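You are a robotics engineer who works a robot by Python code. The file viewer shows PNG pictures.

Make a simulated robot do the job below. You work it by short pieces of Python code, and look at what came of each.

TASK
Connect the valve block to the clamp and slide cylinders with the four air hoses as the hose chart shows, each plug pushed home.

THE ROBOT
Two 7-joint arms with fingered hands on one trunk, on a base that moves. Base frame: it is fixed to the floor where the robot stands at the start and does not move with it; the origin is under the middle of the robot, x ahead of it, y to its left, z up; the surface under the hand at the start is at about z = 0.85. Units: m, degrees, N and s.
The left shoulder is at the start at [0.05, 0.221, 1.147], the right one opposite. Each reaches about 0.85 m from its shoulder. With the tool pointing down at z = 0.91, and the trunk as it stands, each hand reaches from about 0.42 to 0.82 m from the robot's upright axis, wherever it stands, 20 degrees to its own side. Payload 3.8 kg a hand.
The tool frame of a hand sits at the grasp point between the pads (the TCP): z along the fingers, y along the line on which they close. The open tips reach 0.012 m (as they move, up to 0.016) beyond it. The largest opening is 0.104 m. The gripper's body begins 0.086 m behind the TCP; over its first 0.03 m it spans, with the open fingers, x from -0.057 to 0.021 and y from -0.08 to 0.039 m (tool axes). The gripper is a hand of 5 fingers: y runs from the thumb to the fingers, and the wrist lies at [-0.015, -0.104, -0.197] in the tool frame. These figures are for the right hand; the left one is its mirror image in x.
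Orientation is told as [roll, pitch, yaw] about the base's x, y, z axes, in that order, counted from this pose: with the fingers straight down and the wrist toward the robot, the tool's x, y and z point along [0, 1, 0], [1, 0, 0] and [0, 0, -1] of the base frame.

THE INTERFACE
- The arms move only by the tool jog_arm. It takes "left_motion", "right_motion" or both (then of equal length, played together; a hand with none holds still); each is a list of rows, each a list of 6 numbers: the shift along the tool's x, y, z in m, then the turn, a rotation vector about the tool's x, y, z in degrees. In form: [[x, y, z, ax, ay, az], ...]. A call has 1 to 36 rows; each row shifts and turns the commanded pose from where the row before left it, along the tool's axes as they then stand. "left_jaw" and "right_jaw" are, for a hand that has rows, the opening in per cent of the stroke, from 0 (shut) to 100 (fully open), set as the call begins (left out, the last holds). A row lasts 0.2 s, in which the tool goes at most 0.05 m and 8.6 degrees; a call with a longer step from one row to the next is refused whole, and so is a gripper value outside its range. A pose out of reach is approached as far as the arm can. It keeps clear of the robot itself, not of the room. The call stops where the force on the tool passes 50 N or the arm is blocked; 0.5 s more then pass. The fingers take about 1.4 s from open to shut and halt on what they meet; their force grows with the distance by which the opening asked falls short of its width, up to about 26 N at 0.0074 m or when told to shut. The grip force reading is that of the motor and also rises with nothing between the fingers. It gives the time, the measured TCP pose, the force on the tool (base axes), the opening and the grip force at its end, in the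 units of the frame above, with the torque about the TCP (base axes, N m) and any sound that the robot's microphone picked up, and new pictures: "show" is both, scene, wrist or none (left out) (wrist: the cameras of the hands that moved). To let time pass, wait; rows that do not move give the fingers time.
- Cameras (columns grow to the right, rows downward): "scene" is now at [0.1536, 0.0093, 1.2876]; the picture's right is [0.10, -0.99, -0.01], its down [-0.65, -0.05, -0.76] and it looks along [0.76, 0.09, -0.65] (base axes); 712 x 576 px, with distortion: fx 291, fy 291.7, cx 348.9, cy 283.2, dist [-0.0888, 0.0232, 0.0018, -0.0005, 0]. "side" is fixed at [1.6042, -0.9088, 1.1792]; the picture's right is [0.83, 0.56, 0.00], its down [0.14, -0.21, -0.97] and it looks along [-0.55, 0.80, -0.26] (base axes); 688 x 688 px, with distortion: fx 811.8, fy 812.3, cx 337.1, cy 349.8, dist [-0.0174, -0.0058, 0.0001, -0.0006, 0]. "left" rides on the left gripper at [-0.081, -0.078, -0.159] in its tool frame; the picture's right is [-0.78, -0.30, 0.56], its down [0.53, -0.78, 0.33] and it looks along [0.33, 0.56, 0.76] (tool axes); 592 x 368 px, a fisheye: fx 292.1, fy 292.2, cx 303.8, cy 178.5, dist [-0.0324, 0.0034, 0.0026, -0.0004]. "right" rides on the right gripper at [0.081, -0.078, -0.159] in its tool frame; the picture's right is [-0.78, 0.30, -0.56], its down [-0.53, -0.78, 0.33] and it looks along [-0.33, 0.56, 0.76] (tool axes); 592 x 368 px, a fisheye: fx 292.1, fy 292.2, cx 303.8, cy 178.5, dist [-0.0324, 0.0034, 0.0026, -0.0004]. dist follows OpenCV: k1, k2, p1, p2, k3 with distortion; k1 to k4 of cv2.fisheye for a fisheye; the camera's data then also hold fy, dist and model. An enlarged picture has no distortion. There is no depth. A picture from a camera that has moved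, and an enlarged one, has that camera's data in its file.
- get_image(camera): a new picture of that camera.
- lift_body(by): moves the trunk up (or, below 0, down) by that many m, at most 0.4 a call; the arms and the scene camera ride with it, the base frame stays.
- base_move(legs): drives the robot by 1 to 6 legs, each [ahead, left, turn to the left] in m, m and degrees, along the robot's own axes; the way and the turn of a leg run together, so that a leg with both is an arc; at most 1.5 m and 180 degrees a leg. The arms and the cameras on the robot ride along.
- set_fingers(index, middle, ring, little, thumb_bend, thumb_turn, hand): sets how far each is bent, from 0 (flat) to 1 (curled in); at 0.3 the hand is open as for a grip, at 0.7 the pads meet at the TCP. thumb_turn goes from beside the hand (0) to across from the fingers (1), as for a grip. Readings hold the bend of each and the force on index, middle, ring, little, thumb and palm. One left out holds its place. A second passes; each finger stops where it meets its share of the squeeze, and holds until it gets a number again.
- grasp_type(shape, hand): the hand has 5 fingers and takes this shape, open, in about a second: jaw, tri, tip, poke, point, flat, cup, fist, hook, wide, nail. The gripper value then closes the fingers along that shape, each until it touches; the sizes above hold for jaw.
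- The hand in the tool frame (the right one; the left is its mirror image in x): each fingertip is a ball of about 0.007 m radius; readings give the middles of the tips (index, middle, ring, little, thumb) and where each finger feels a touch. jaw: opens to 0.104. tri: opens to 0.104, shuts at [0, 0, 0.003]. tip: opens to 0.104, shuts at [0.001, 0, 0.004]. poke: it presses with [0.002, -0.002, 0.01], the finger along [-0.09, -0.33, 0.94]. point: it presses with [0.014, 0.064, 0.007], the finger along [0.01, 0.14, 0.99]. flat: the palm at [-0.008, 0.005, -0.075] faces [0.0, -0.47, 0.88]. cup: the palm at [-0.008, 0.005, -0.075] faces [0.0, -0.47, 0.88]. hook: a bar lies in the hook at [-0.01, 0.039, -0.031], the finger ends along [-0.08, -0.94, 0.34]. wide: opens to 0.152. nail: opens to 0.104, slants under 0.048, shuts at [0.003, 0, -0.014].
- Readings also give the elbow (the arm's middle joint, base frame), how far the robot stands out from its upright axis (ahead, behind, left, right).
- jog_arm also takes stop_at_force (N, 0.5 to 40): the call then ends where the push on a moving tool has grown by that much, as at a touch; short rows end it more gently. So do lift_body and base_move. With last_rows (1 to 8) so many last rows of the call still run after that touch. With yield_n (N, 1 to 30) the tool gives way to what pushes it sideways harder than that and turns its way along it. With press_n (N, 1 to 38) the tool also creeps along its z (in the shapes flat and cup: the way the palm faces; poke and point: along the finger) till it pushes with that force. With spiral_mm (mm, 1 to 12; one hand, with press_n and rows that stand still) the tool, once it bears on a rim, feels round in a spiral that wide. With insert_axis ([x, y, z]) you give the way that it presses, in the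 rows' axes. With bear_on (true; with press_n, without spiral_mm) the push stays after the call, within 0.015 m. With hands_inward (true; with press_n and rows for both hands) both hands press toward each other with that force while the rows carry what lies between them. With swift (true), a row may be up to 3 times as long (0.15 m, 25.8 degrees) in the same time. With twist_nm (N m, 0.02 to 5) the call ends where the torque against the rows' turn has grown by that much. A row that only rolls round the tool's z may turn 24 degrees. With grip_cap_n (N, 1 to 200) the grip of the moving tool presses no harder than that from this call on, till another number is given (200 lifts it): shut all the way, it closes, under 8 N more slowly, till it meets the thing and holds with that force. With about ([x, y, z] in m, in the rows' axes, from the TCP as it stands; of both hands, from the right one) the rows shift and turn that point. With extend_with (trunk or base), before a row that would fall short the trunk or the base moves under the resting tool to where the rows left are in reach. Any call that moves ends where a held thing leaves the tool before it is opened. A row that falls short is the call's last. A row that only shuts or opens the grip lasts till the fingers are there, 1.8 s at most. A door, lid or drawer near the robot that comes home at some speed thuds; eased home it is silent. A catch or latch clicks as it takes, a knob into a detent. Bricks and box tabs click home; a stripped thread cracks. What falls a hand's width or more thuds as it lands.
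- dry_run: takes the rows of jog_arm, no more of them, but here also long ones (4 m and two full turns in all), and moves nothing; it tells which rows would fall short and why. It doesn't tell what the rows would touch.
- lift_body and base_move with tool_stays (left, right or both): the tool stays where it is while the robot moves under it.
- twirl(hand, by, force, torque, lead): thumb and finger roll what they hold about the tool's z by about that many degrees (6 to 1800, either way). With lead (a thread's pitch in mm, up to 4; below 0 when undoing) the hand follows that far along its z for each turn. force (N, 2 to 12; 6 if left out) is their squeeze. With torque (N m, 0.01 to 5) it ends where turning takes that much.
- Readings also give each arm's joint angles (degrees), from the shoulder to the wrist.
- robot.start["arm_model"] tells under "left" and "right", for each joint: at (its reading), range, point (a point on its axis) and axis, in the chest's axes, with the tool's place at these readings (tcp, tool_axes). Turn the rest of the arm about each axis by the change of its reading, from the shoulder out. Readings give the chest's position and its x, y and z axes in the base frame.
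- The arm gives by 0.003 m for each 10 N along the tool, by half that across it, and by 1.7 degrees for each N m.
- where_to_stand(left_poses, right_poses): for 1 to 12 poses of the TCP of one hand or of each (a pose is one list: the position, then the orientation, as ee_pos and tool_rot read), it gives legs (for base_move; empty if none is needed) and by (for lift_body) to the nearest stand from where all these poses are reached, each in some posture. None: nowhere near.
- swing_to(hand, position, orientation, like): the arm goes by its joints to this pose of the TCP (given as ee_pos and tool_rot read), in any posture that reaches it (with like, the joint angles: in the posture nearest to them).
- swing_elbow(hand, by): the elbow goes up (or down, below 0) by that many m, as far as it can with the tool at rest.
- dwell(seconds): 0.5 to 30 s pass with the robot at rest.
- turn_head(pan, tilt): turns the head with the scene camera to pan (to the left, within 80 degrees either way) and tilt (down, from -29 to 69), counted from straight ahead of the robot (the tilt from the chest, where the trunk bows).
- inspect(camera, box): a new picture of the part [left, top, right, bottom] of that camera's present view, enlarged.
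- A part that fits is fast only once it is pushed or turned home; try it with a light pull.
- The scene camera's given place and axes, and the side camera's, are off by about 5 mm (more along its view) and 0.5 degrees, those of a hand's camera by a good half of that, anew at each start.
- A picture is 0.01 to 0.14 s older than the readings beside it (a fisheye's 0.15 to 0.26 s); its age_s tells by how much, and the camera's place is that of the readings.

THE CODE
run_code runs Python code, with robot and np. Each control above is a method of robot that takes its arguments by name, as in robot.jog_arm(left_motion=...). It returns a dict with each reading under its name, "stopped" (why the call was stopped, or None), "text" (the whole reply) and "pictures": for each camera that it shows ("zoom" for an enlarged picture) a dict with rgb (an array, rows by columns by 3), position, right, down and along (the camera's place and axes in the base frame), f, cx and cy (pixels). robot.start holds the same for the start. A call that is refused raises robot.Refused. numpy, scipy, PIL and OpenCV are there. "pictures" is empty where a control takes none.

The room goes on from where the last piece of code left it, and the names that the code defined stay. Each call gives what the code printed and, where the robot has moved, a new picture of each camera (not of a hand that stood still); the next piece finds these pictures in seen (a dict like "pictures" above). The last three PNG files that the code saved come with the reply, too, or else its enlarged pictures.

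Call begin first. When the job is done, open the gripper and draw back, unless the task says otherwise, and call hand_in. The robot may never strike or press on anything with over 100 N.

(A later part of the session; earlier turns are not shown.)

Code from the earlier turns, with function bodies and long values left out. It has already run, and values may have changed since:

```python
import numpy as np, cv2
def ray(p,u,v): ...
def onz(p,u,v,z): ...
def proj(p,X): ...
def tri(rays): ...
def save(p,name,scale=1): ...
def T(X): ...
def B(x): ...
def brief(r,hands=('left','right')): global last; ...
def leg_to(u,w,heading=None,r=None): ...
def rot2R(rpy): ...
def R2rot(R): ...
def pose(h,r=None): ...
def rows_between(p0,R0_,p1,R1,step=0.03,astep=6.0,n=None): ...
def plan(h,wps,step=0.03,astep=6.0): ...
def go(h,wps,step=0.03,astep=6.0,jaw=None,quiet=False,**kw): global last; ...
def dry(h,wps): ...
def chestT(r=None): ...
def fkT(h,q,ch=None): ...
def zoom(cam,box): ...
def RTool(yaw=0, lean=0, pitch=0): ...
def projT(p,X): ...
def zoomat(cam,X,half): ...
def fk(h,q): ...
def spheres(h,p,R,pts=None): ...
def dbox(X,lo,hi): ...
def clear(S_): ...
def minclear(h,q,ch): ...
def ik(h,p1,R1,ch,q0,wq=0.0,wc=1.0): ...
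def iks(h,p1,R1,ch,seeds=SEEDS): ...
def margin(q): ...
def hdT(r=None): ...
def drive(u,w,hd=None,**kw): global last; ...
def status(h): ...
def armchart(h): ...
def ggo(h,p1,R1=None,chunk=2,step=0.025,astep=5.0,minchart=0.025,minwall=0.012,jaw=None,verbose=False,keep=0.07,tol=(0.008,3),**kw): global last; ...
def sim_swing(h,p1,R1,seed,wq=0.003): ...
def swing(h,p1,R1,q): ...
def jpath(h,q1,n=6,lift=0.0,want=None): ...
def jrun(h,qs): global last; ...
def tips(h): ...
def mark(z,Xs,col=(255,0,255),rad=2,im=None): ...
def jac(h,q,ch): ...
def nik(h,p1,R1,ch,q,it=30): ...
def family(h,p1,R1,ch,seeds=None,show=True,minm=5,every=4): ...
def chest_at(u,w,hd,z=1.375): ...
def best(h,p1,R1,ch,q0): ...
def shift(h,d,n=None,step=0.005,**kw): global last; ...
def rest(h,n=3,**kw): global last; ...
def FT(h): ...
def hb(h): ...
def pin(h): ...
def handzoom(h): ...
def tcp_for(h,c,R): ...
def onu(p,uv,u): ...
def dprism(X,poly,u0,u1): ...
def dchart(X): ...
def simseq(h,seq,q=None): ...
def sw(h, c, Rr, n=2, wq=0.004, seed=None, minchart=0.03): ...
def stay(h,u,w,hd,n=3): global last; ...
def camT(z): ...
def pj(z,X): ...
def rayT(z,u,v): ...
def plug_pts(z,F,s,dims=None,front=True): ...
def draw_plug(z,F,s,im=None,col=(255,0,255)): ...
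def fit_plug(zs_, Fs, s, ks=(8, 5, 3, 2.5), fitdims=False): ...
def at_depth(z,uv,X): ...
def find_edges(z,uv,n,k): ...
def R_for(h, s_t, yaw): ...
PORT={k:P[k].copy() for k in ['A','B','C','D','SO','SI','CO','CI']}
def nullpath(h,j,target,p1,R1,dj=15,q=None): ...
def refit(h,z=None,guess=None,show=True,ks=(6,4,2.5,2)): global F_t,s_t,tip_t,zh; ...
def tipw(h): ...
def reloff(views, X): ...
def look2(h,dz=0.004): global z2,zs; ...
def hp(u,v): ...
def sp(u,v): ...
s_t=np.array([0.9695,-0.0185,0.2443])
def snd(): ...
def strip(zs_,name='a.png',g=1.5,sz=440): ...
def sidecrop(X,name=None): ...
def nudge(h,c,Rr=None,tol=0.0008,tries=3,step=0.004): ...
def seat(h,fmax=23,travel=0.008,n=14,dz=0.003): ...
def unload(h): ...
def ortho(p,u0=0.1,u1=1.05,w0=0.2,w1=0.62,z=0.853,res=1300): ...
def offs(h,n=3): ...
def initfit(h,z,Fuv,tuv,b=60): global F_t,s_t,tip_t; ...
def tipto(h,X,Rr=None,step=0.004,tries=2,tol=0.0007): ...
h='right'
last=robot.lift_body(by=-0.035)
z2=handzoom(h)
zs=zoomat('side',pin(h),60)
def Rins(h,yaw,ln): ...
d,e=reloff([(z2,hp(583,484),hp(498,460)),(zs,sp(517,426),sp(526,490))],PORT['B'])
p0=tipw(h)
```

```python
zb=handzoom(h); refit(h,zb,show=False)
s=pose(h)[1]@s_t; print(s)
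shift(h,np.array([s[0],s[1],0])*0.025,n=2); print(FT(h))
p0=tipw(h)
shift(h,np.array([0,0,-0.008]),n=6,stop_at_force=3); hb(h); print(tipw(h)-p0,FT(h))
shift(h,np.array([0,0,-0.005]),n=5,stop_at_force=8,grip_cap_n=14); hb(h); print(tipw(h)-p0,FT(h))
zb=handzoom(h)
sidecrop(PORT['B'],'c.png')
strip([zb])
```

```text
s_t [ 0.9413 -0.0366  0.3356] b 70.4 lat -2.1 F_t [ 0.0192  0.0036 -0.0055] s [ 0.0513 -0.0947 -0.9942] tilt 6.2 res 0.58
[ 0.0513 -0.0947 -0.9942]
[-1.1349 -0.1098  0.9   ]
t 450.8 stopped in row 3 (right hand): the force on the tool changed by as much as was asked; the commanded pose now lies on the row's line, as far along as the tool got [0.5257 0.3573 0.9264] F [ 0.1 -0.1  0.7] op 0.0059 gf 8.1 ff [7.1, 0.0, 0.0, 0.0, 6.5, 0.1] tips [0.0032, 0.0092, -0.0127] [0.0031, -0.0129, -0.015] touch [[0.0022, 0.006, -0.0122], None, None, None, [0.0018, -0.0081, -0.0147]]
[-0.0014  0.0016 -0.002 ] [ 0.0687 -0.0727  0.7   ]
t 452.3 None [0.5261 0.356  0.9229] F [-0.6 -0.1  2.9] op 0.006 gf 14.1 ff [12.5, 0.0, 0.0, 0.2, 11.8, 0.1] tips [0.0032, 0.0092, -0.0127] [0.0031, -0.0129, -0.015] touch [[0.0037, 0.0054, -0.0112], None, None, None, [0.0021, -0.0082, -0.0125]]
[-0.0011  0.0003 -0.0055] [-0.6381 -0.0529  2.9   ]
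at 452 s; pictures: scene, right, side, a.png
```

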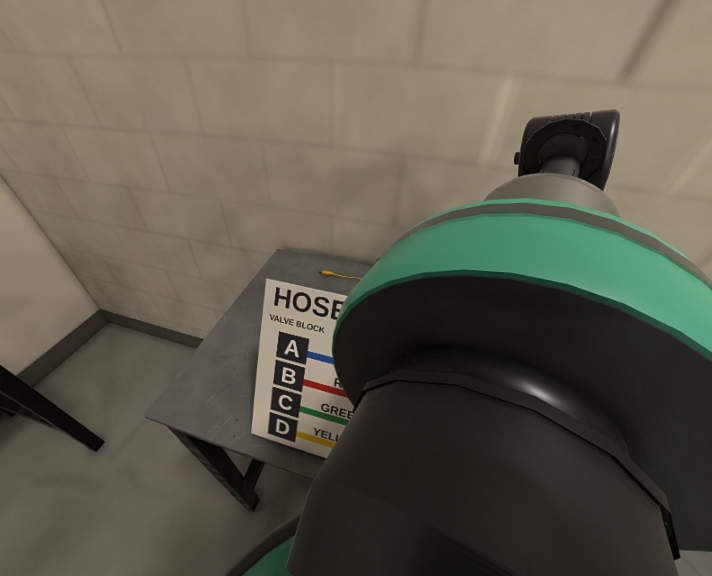

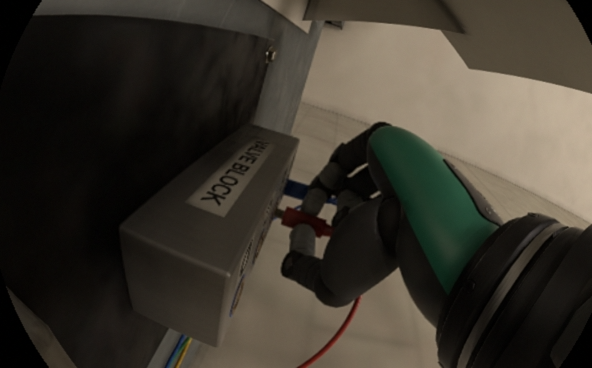

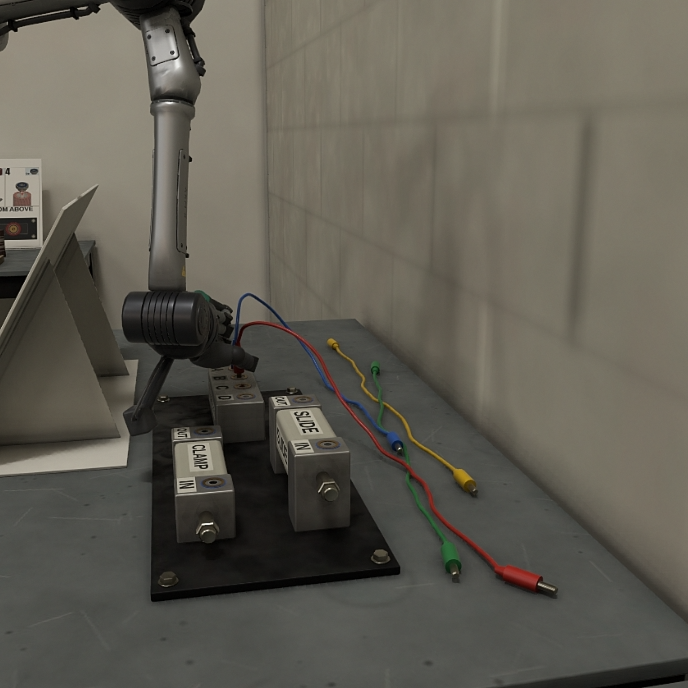

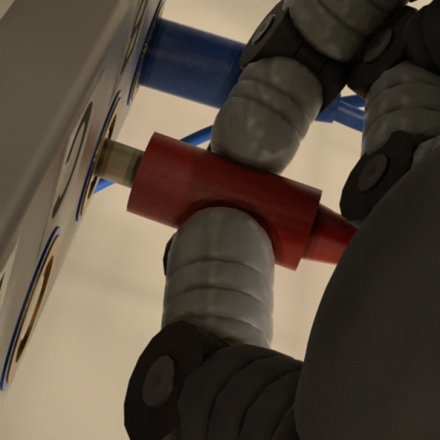

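```python
rest(h,5,right_jaw=0,grip_cap_n=26); hb(h); print(FT(h))
p0=tipw(h)
shift(h,np.array([0,0,-0.004]),n=4,stop_at_force=9); hb(h); print(tipw(h)-p0,FT(h))
zb=handzoom(h)
zc=zoomat('side',PORT['B']+np.array([0,0,0.012]),25)
strip([zb,zc])
```

```text
t 453.4 None [0.5261 0.3561 0.9228] F [-0.2 -0.1  3.1] op 0.0054 gf 26.5 ff [22.4, 0.0, 0.0, 0.0, 21.9, 0.0] tips [0.0048, 0.009, -0.0133] [0.002, -0.0118, -0.0156] touch [[0.0043, 0.0053, -0.0108], None, None, None, [0.0038, -0.0058, -0.0107]]
[-0.214  -0.0648  3.1   ]
t 454.7 None [0.526  0.3552 0.9206] F [-0.9 -0.4  7.6] op 0.0052 gf 26.2 ff [23.8, 0.0, 0.1, 0.0, 21.6, 0.0] tips [0.0029, 0.0093, -0.0135] [0.0018, -0.0119, -0.0152] touch [[0.0036, 0.0049, -0.0105], None, None, None, [0.0029, -0.0065, -0.0102]]
[-0.0001 -0.0009 -0.0022] [-0.86   -0.4004  7.6   ]
at 455 s; pictures: scene, side, a.png
```

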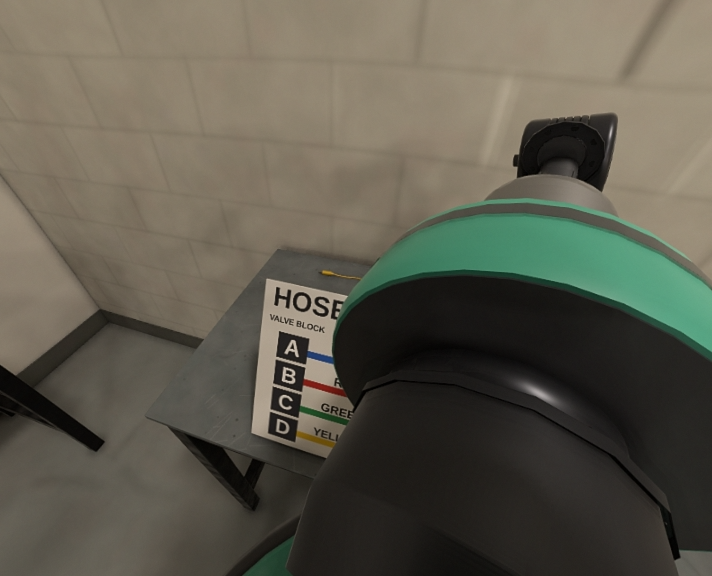

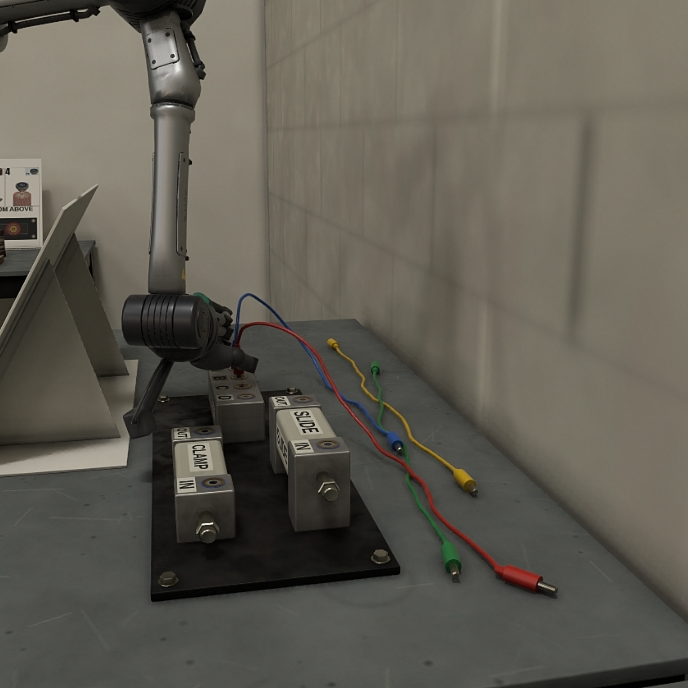

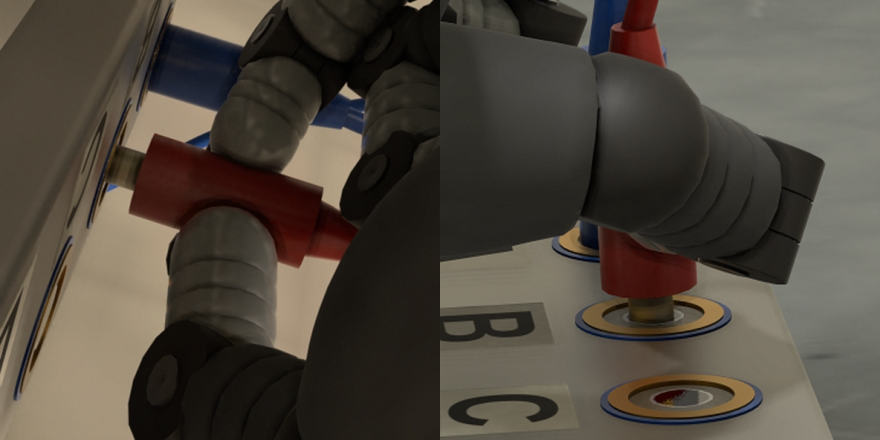

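```python
seat(h,fmax=24,travel=0.011); hb(h)
zb=handzoom(h)
zc=zoomat('side',PORT['B']+np.array([0,0,0.012]),25)
strip([zb,zc]); print(status(h))
```

```text
[-0.2  0.8 -1.3] F [-0.7  1.5 13.1] tips x 0.0029 0.0018 op 0.0052
   [-0.5  2.  -6.6] F [-1.3 -0.2  9.7] tips x 0.0029 0.0018 op 0.0052
   [-1.   0.6 -6.8] F [-1.6  0.2 16.7] tips x 0.0029 0.0018 op 0.0052
   [-1.9  1.5 -9.5] F [-1.1  0.6 19.4] tips x 0.0036 0.0008 op 0.0054
   [-0.6  0.2 -9.1] F [ 0.5  1.7 22.4] tips x 0.0036 -0.0008 op 0.0052
   [ -1.    0.6 -13.3] F [ 1.9  0.9 23.9] tips x 0.0036 -0.0016 op 0.0053
t 462.2 None [0.525  0.3558 0.9073] F [ 1.9  0.9 23.9] op 0.0053 gf 26.1 ff [26.0, 0.0, 0.0, 0.0, 26.2, 0.0] tips [0.0036, 0.0101, -0.0132] [-0.0016, -0.0108, -0.0173] touch [[0.0032, 0.0055, -0.0093], None, None, None, [-0.0004, -0.0072, -0.0119]]
{'chart': 0.039, 'wall': 0.246, 'table': 0.026, 'valve': 0.004, 'slide': 0.064, 'clamp': 0.007, 'card': 0.447}
at 462 s; pictures: scene, right, side, a.png
```

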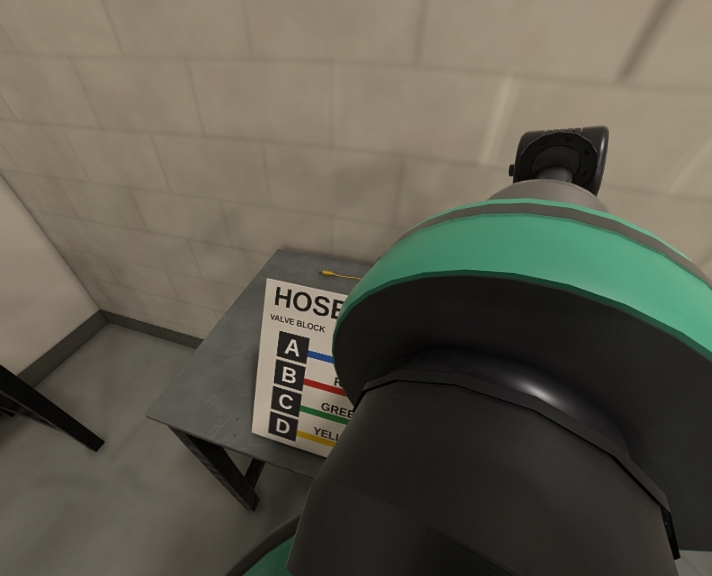

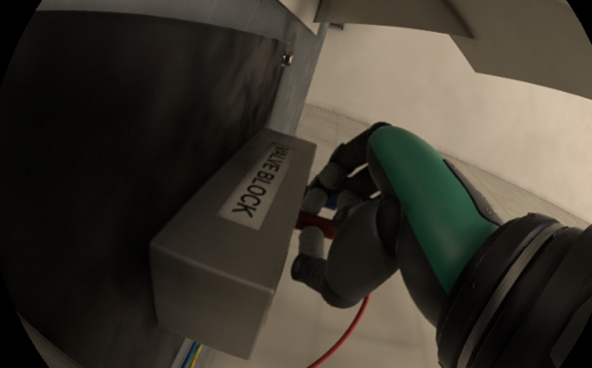

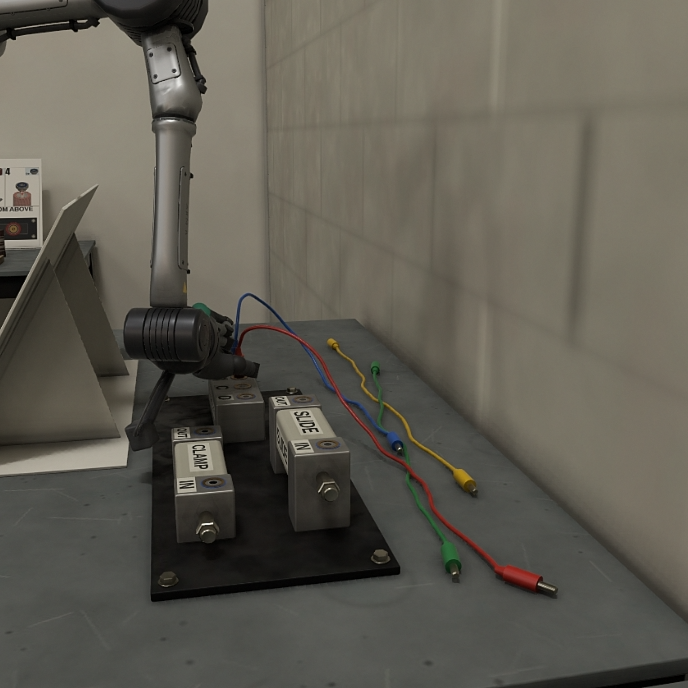

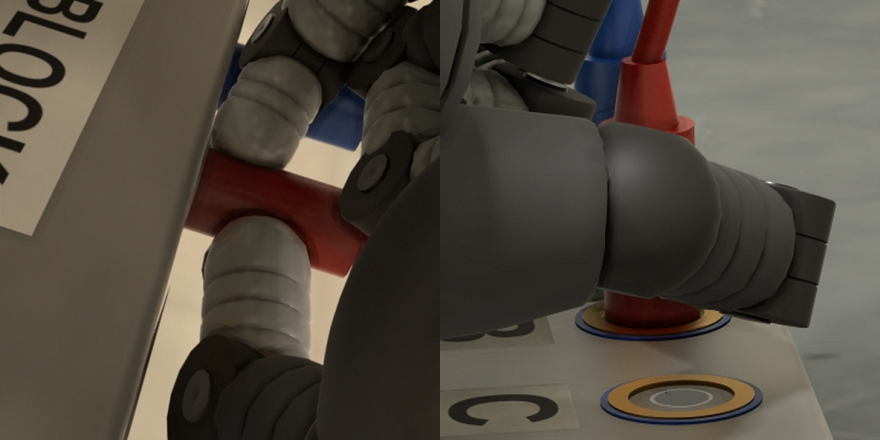

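```python
unload(h); hb(h); p0=tipw(h)
shift(h,np.array([0,0,0.005]),n=5,stop_at_force=5); hb(h); print(tipw(h)-p0,FT(h))
zc=zoomat('side',PORT['B']+np.array([0,0,0.012]),25)
unload(h); hb(h)
rest(h,5,right_jaw=20); hb(h)
zd=zoomat('side',PORT['B']+np.array([0,0,0.012]),25)
strip([zc,zd])
```

```text
unloaded [-1.1 -0.5  1.8]
t 465.0 None [0.5247 0.3571 0.9116] F [-1.1 -0.5  1.8] op 0.0047 gf 26.4 ff [27.1, 0.1, 0.0, 0.1, 24.5, 0.1] tips [0.0027, 0.0087, -0.013] [-0.001, -0.0116, -0.0158] touch [[0.0035, 0.0055, -0.0112], None, None, None, [0.0004, -0.007, -0.012]]
t 466.2 stopped in row 3 (right hand): the force on the tool changed by as much as was asked; the commanded pose now lies on the row's line, as far along as the tool got [0.5246 0.3571 0.9118] F [ 0.3 -0.9  0.2] op 0.0046 gf 25.9 ff [26.2, 0.1, 0.1, 0.1, 24.7, 0.0] tips [0.0027, 0.0087, -0.013] [-0.001, -0.0116, -0.0158] touch [[0.0043, 0.0046, -0.0114], None, None, None, [0.0008, -0.0072, -0.0123]]
[-0.0001 -0.      0.0002] [ 0.259  -0.8561  0.2   ]
   unloaded [ 0.3 -0.9  0.2]
t 466.2 stopped in row 3 (right hand): the force on the tool changed by as much as was asked; the commanded pose now lies on the row's line, as far along as the tool got [0.5246 0.3571 0.9118] F [ 0.3 -0.9  0.2] op 0.0046 gf 25.9 ff [26.2, 0.1, 0.1, 0.1, 24.7, 0.0] tips [0.0027, 0.0087, -0.013] [-0.001, -0.0116, -0.0158] touch [[0.0043, 0.0046, -0.0114], None, None, None, [0.0008, -0.0072, -0.0123]]
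t 468.3 None [0.5252 0.3569 0.9119] F [ 1.4 -1.2  0.9] op 0.0212 gf 0.1 ff [0.1, 1.8, 0.1, 0.0, 0.1, 0.0] tips [0.0013, 0.0178, -0.0142] [0.0016, -0.0178, -0.0152] touch [None, [-0.0112, 0.0009, -0.0233], None, None, None]
at 468 s; pictures: scene, right, side, a.png
```

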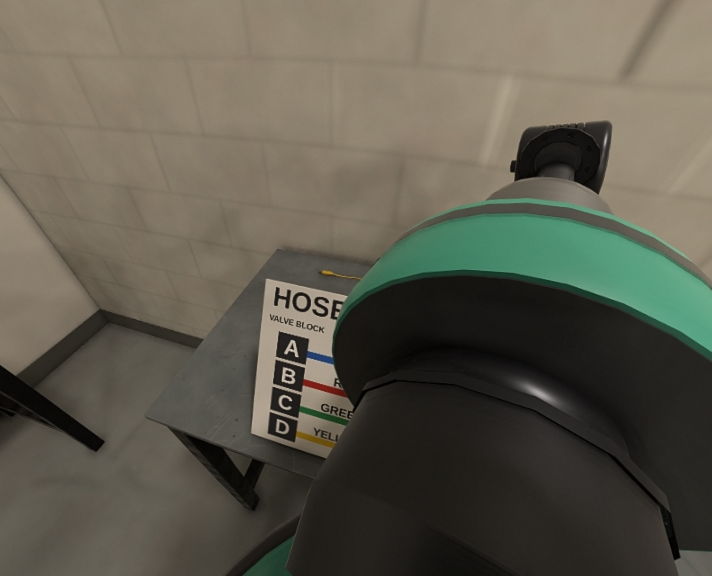

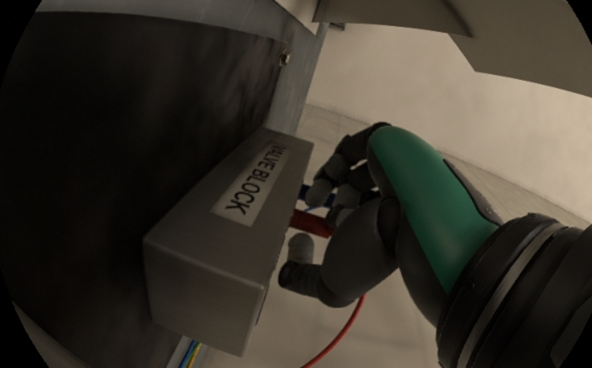

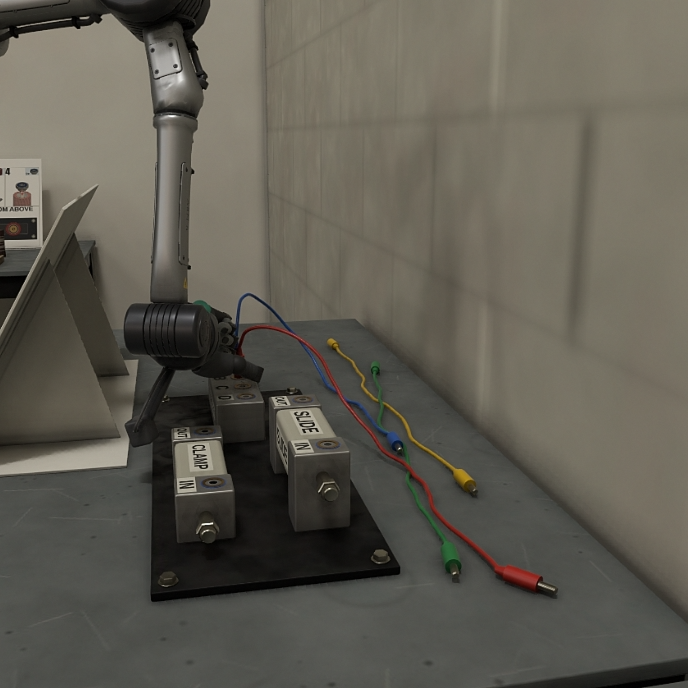

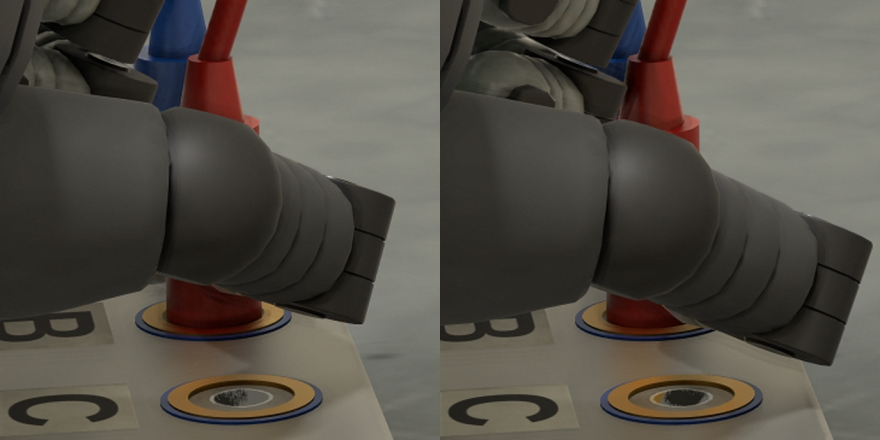

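```python
def fwd(h):
    z_=pose(h)[1][:,2].copy(); z_[2]=0; return z_/np.linalg.norm(z_)
f=fwd(h); print(f)
shift(h,-f*0.006+np.array([0,0,0.004]),n=2,stop_at_force=5); hb(h)
shift(h,-f*0.012+np.array([0.004,0.002,0.02]),n=4,stop_at_force=5); hb(h); print(status(h))
shift(h,np.array([0.025,0.0,0.05]),n=5); hb(h); print(status(h),last['right_joint angles'])
zc=zoomat('side',PORT['B']+np.array([-0.02,0,0.012]),22)
save(zc['rgb'],'c.png',1.3)
```

```text
[-0.533   0.8461  0.    ]
t 469.1 None [0.5294 0.3501 0.9162] F [ 0.7 -0.6 -0.9] op 0.0208 gf 0.0 ff [0.0, 0.0, 0.1, 0.0, 0.0, 0.1] tips [0.0013, 0.0178, -0.0142] [0.0016, -0.0178, -0.0152] touch None
t 470.6 None [0.5393 0.3428 0.9347] F [ 0.1  0.4 -0.8] op 0.0207 gf 0.0 ff [0.1, 0.0, 0.0, 0.1, 0.1, 0.0] tips [0.0013, 0.0178, -0.0142] [0.0016, -0.0178, -0.0152] touch None
{'chart': 0.036, 'wall': 0.259, 'table': 0.056, 'valve': 0.034, 'slide': 0.084, 'clamp': 0.03, 'card': 0.434}
t 472.0 None [0.5652 0.3444 0.9857] F [-0.3  0.  -0.3] op 0.0207 gf 0.2 ff [0.0, 0.1, 0.0, 0.1, 0.0, 0.1] tips [0.0013, 0.0178, -0.0142] [0.0016, -0.0178, -0.0152] touch None
{'chart': 0.054, 'wall': 0.257, 'table': 0.107, 'valve': 0.082, 'slide': 0.097, 'clamp': 0.069, 'card': 0.409} [2.7, 115.4, -115.7, 111.9, 82.1, 94.0, -69.4]
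at 472 s; pictures: scene, right, side, c.png
```

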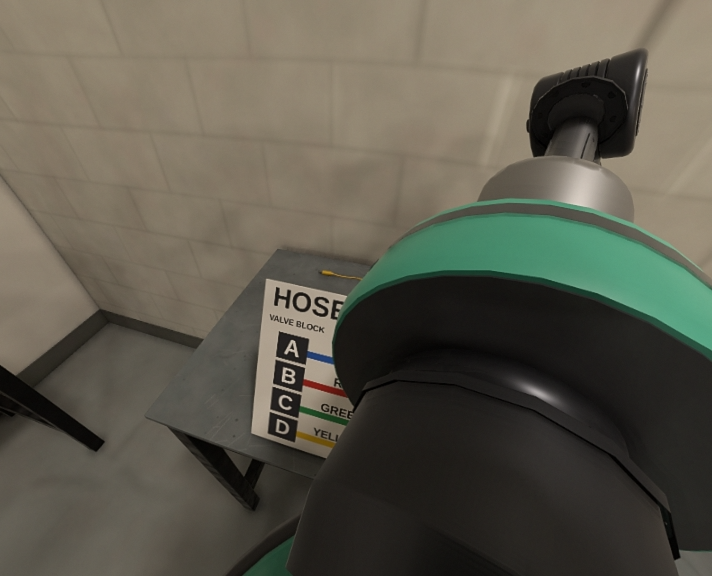

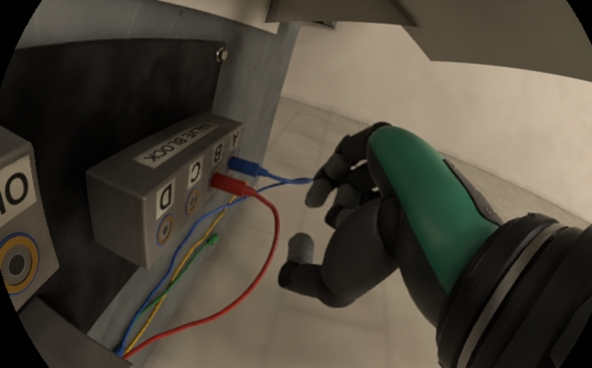

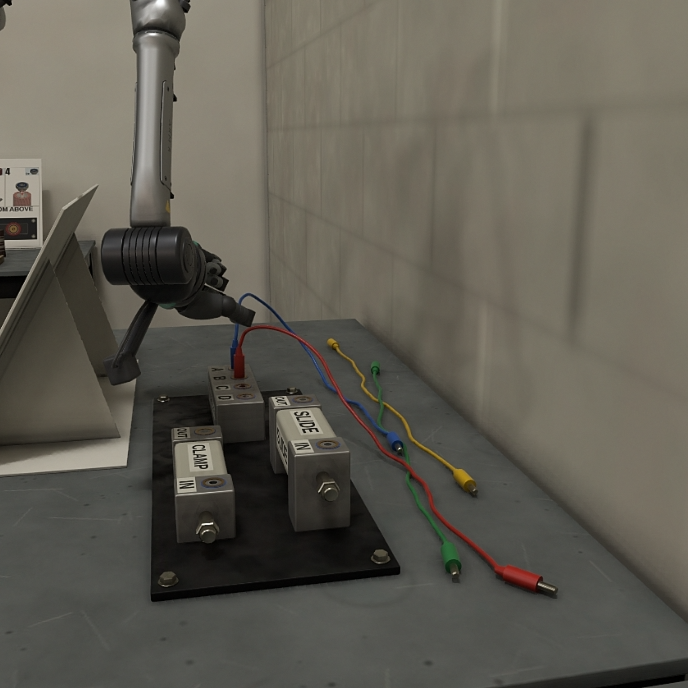

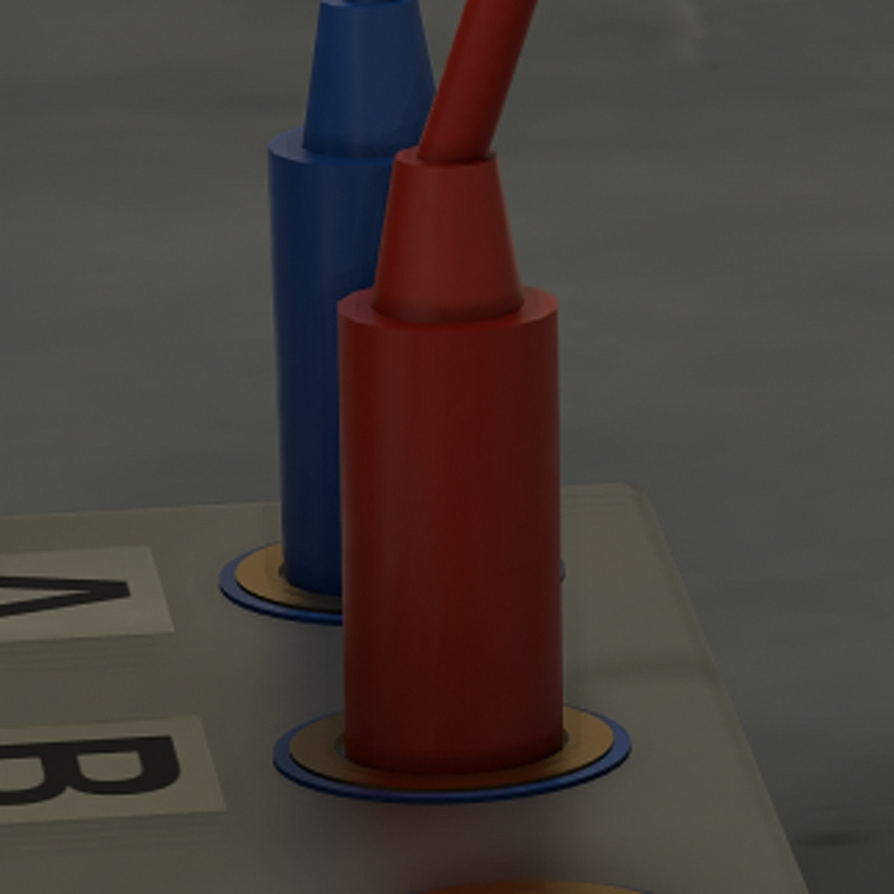

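```python
seq=[((0.575,0.345,1.02),RTool(118,42)),((0.56,0.38,1.05),RTool(100,20)),((0.52,0.43,1.05),RTool(75,5))]
q=np.array(last['right_joint angles']); ch=chestT()
for c,R in seq:
    res=ik(h,tcp_for(h,np.array(c),R),R,ch,q,0.004); q=res[0]
    print(c,np.round(q),np.round(res[1:],4),minclear(h,q,ch))
for c,R in seq:
    sw(h,np.array(c),R,2)
hb(h)
r=robot.get_image(camera='right'); pr=r['pictures']['right']
save(pr['rgb'],'r.png',2)
o=ortho(pr); print(type(o))
```

```text
(0.575, 0.345, 1.02) [-26. 129. -97. 116.  83.  89. -44.] [0.0023 0.0389] {'chart': 0.072, 'wall': 0.242, 'table': 0.171, 'valve': 0.12, 'slide': 0.124, 'clamp': 0.15, 'card': 0.436}
(0.56, 0.38, 1.05) [-38. 140. -91. 113.  85.  83.  -4.] [0.0054 0.1692] {'chart': 0.075, 'wall': 0.184, 'table': 0.208, 'valve': 0.158, 'slide': 0.16, 'clamp': 0.194, 'card': 0.493}
(0.52, 0.43, 1.05) [-15. 141. -86. 104.  70.  55.  39.] [0.0048 0.1823] {'chart': 0.132, 'wall': 0.115, 'table': 0.209, 'valve': 0.167, 'slide': 0.185, 'clamp': 0.23, 'card': 0.542}
  t 473.0 None [-6.9, 123.4, -108.0, 115.2, 81.1, 87.2, -57.2] dq 1 0.064 0.249
  t 474.2 None [-25.4, 129.1, -97.5, 115.8, 83.2, 88.3, -44.1] dq 3 0.072 0.24
t 474.2 stopped None
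  right T [0.5682 0.357  1.0112] rot [-42.0, -0.3, 164.4] F [0.8, 0.2, -1.0] op 0.0207 gf 0.0 q [-25.4, 129.1, -97.5, 115.8, 83.2, 88.3, -44.1] elbT [0.5179 0.2455 1.4245]
  base T [ 0.4826 -0.2268] 120.8 chest [ 0.5003 -0.232   1.2804] trunk [-0.351, 0.105]
  t 475.2 None [-33.1, 135.7, -93.1, 115.4, 85.6, 85.8, -24.1] dq 4 0.054 0.214
  t 476.3 None [-36.2, 140.3, -91.2, 112.5, 84.0, 82.0, -3.8] dq 5 0.076 0.184
t 476.3 stopped None
  right T [0.5601 0.3882 1.0375] rot [-20.2, 0.0, 146.7] F [0.9, 0.1, -0.6] op 0.0207 gf 0.0 q [-36.2, 140.3, -91.2, 112.5, 84.0, 82.0, -3.8] elbT [0.456  0.2278 1.4429]
  base T [ 0.4826 -0.2268] 120.8 chest [ 0.5017 -0.2319  1.28  ] trunk [-0.351, 0.105]
  t 477.4 None [-23.5, 141.4, -89.2, 108.9, 77.6, 67.4, 16.8] dq 4 0.101 0.148
  t 478.6 None [-6.7, 140.1, -86.6, 104.2, 63.0, 50.1, 42.0] dq 2 0.133 0.115
t 478.6 stopped None
  right T [0.52   0.4342 1.0372] rot [-4.9, 0.0, 121.6] F [-0.2, -0.2, -0.1] op 0.0207 gf 0.0 q [-6.7, 140.1, -86.6, 104.2, 63.0, 50.1, 42.0] elbT [0.5466 0.2042 1.4821]
  base T [ 0.4827 -0.2269] 120.8 chest [ 0.5006 -0.2318  1.2805] trunk [-0.351, 0.105]
t 478.6 None [0.52   0.4342 1.0372] F [-0.  -0.3 -0.1] op 0.0207 gf 0.0 ff [0.0, 0.1, 0.0, 0.0, 0.0, 0.1] tips [0.0013, 0.0178, -0.0142] [0.0016, -0.0178, -0.0152] touch None
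<class 'numpy.ndarray'>
at 479 s; pictures: scene, right, side, r.png
```

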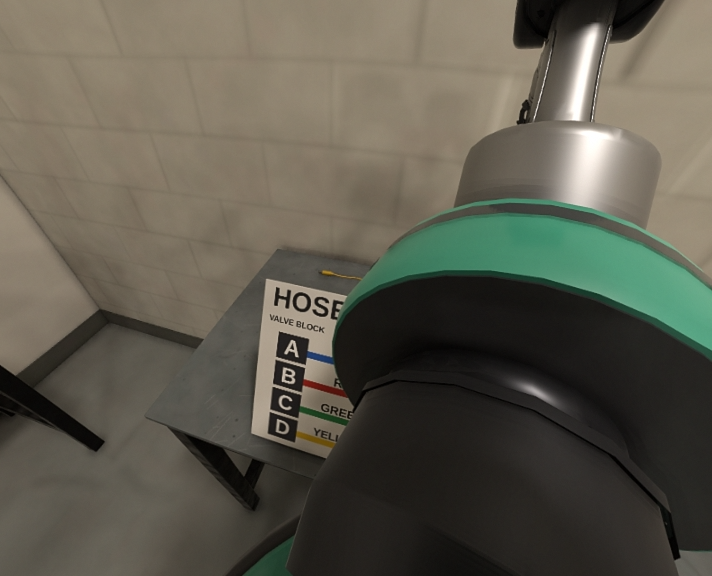

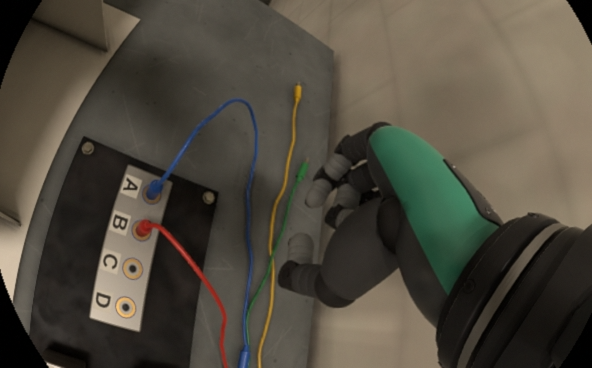

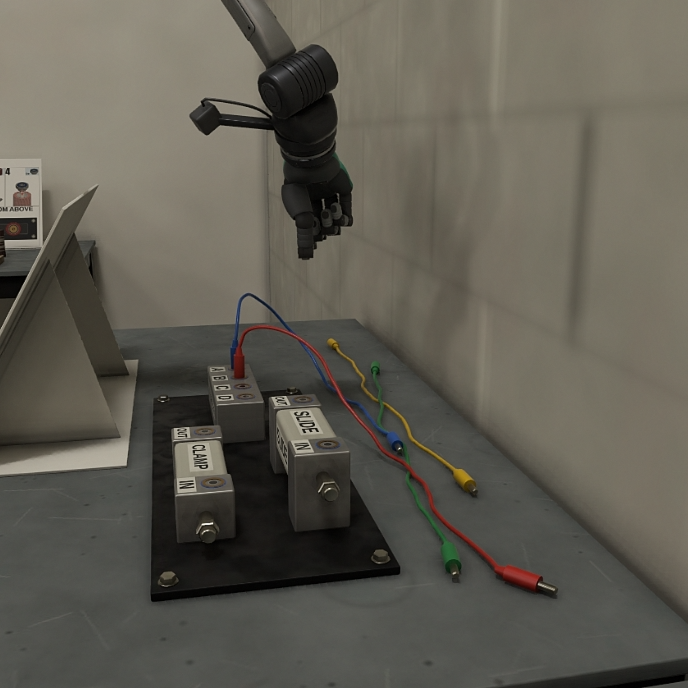

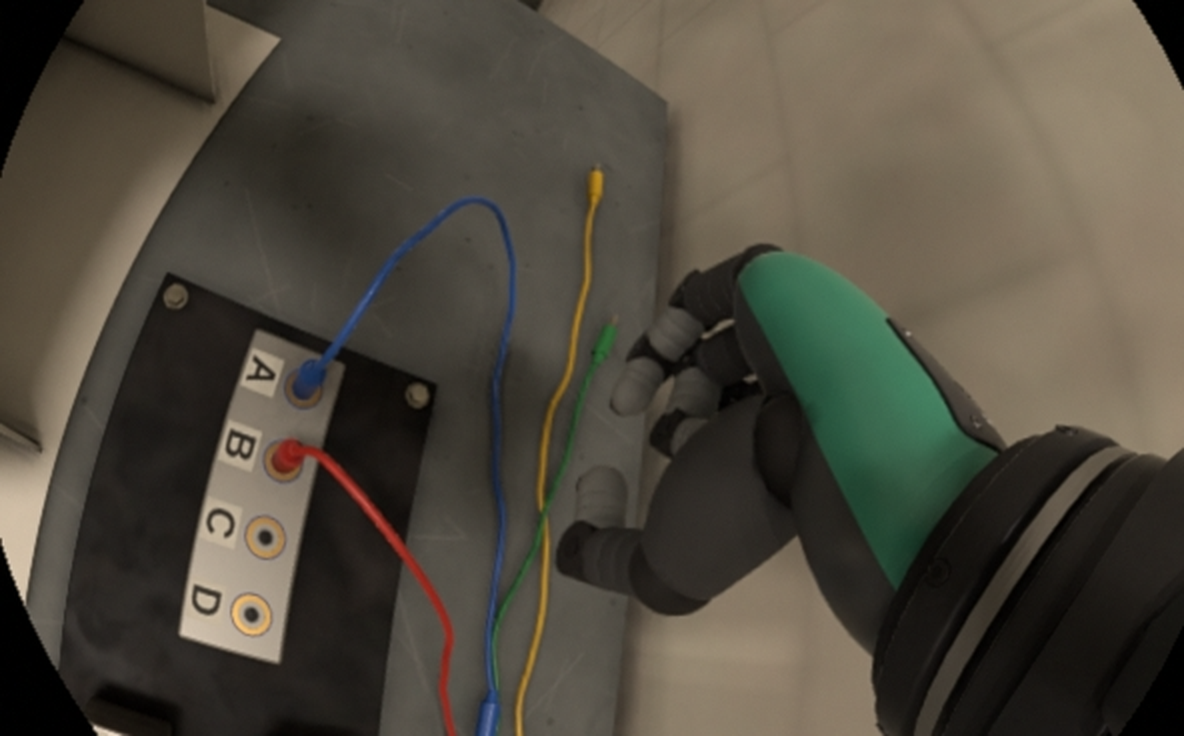

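```python
o=ortho(pr,0.1,0.75,0.25,0.62,0.853,2000); print(o.shape); save(o,'o.png',1)
zg=zoomat('right',np.array([0.40,0.55,0.853]),50); save(zg['rgb'],'g.png',1.5)
```

```text
(740, 1300, 3)
at 479 s; pictures: o.png, g.png
```

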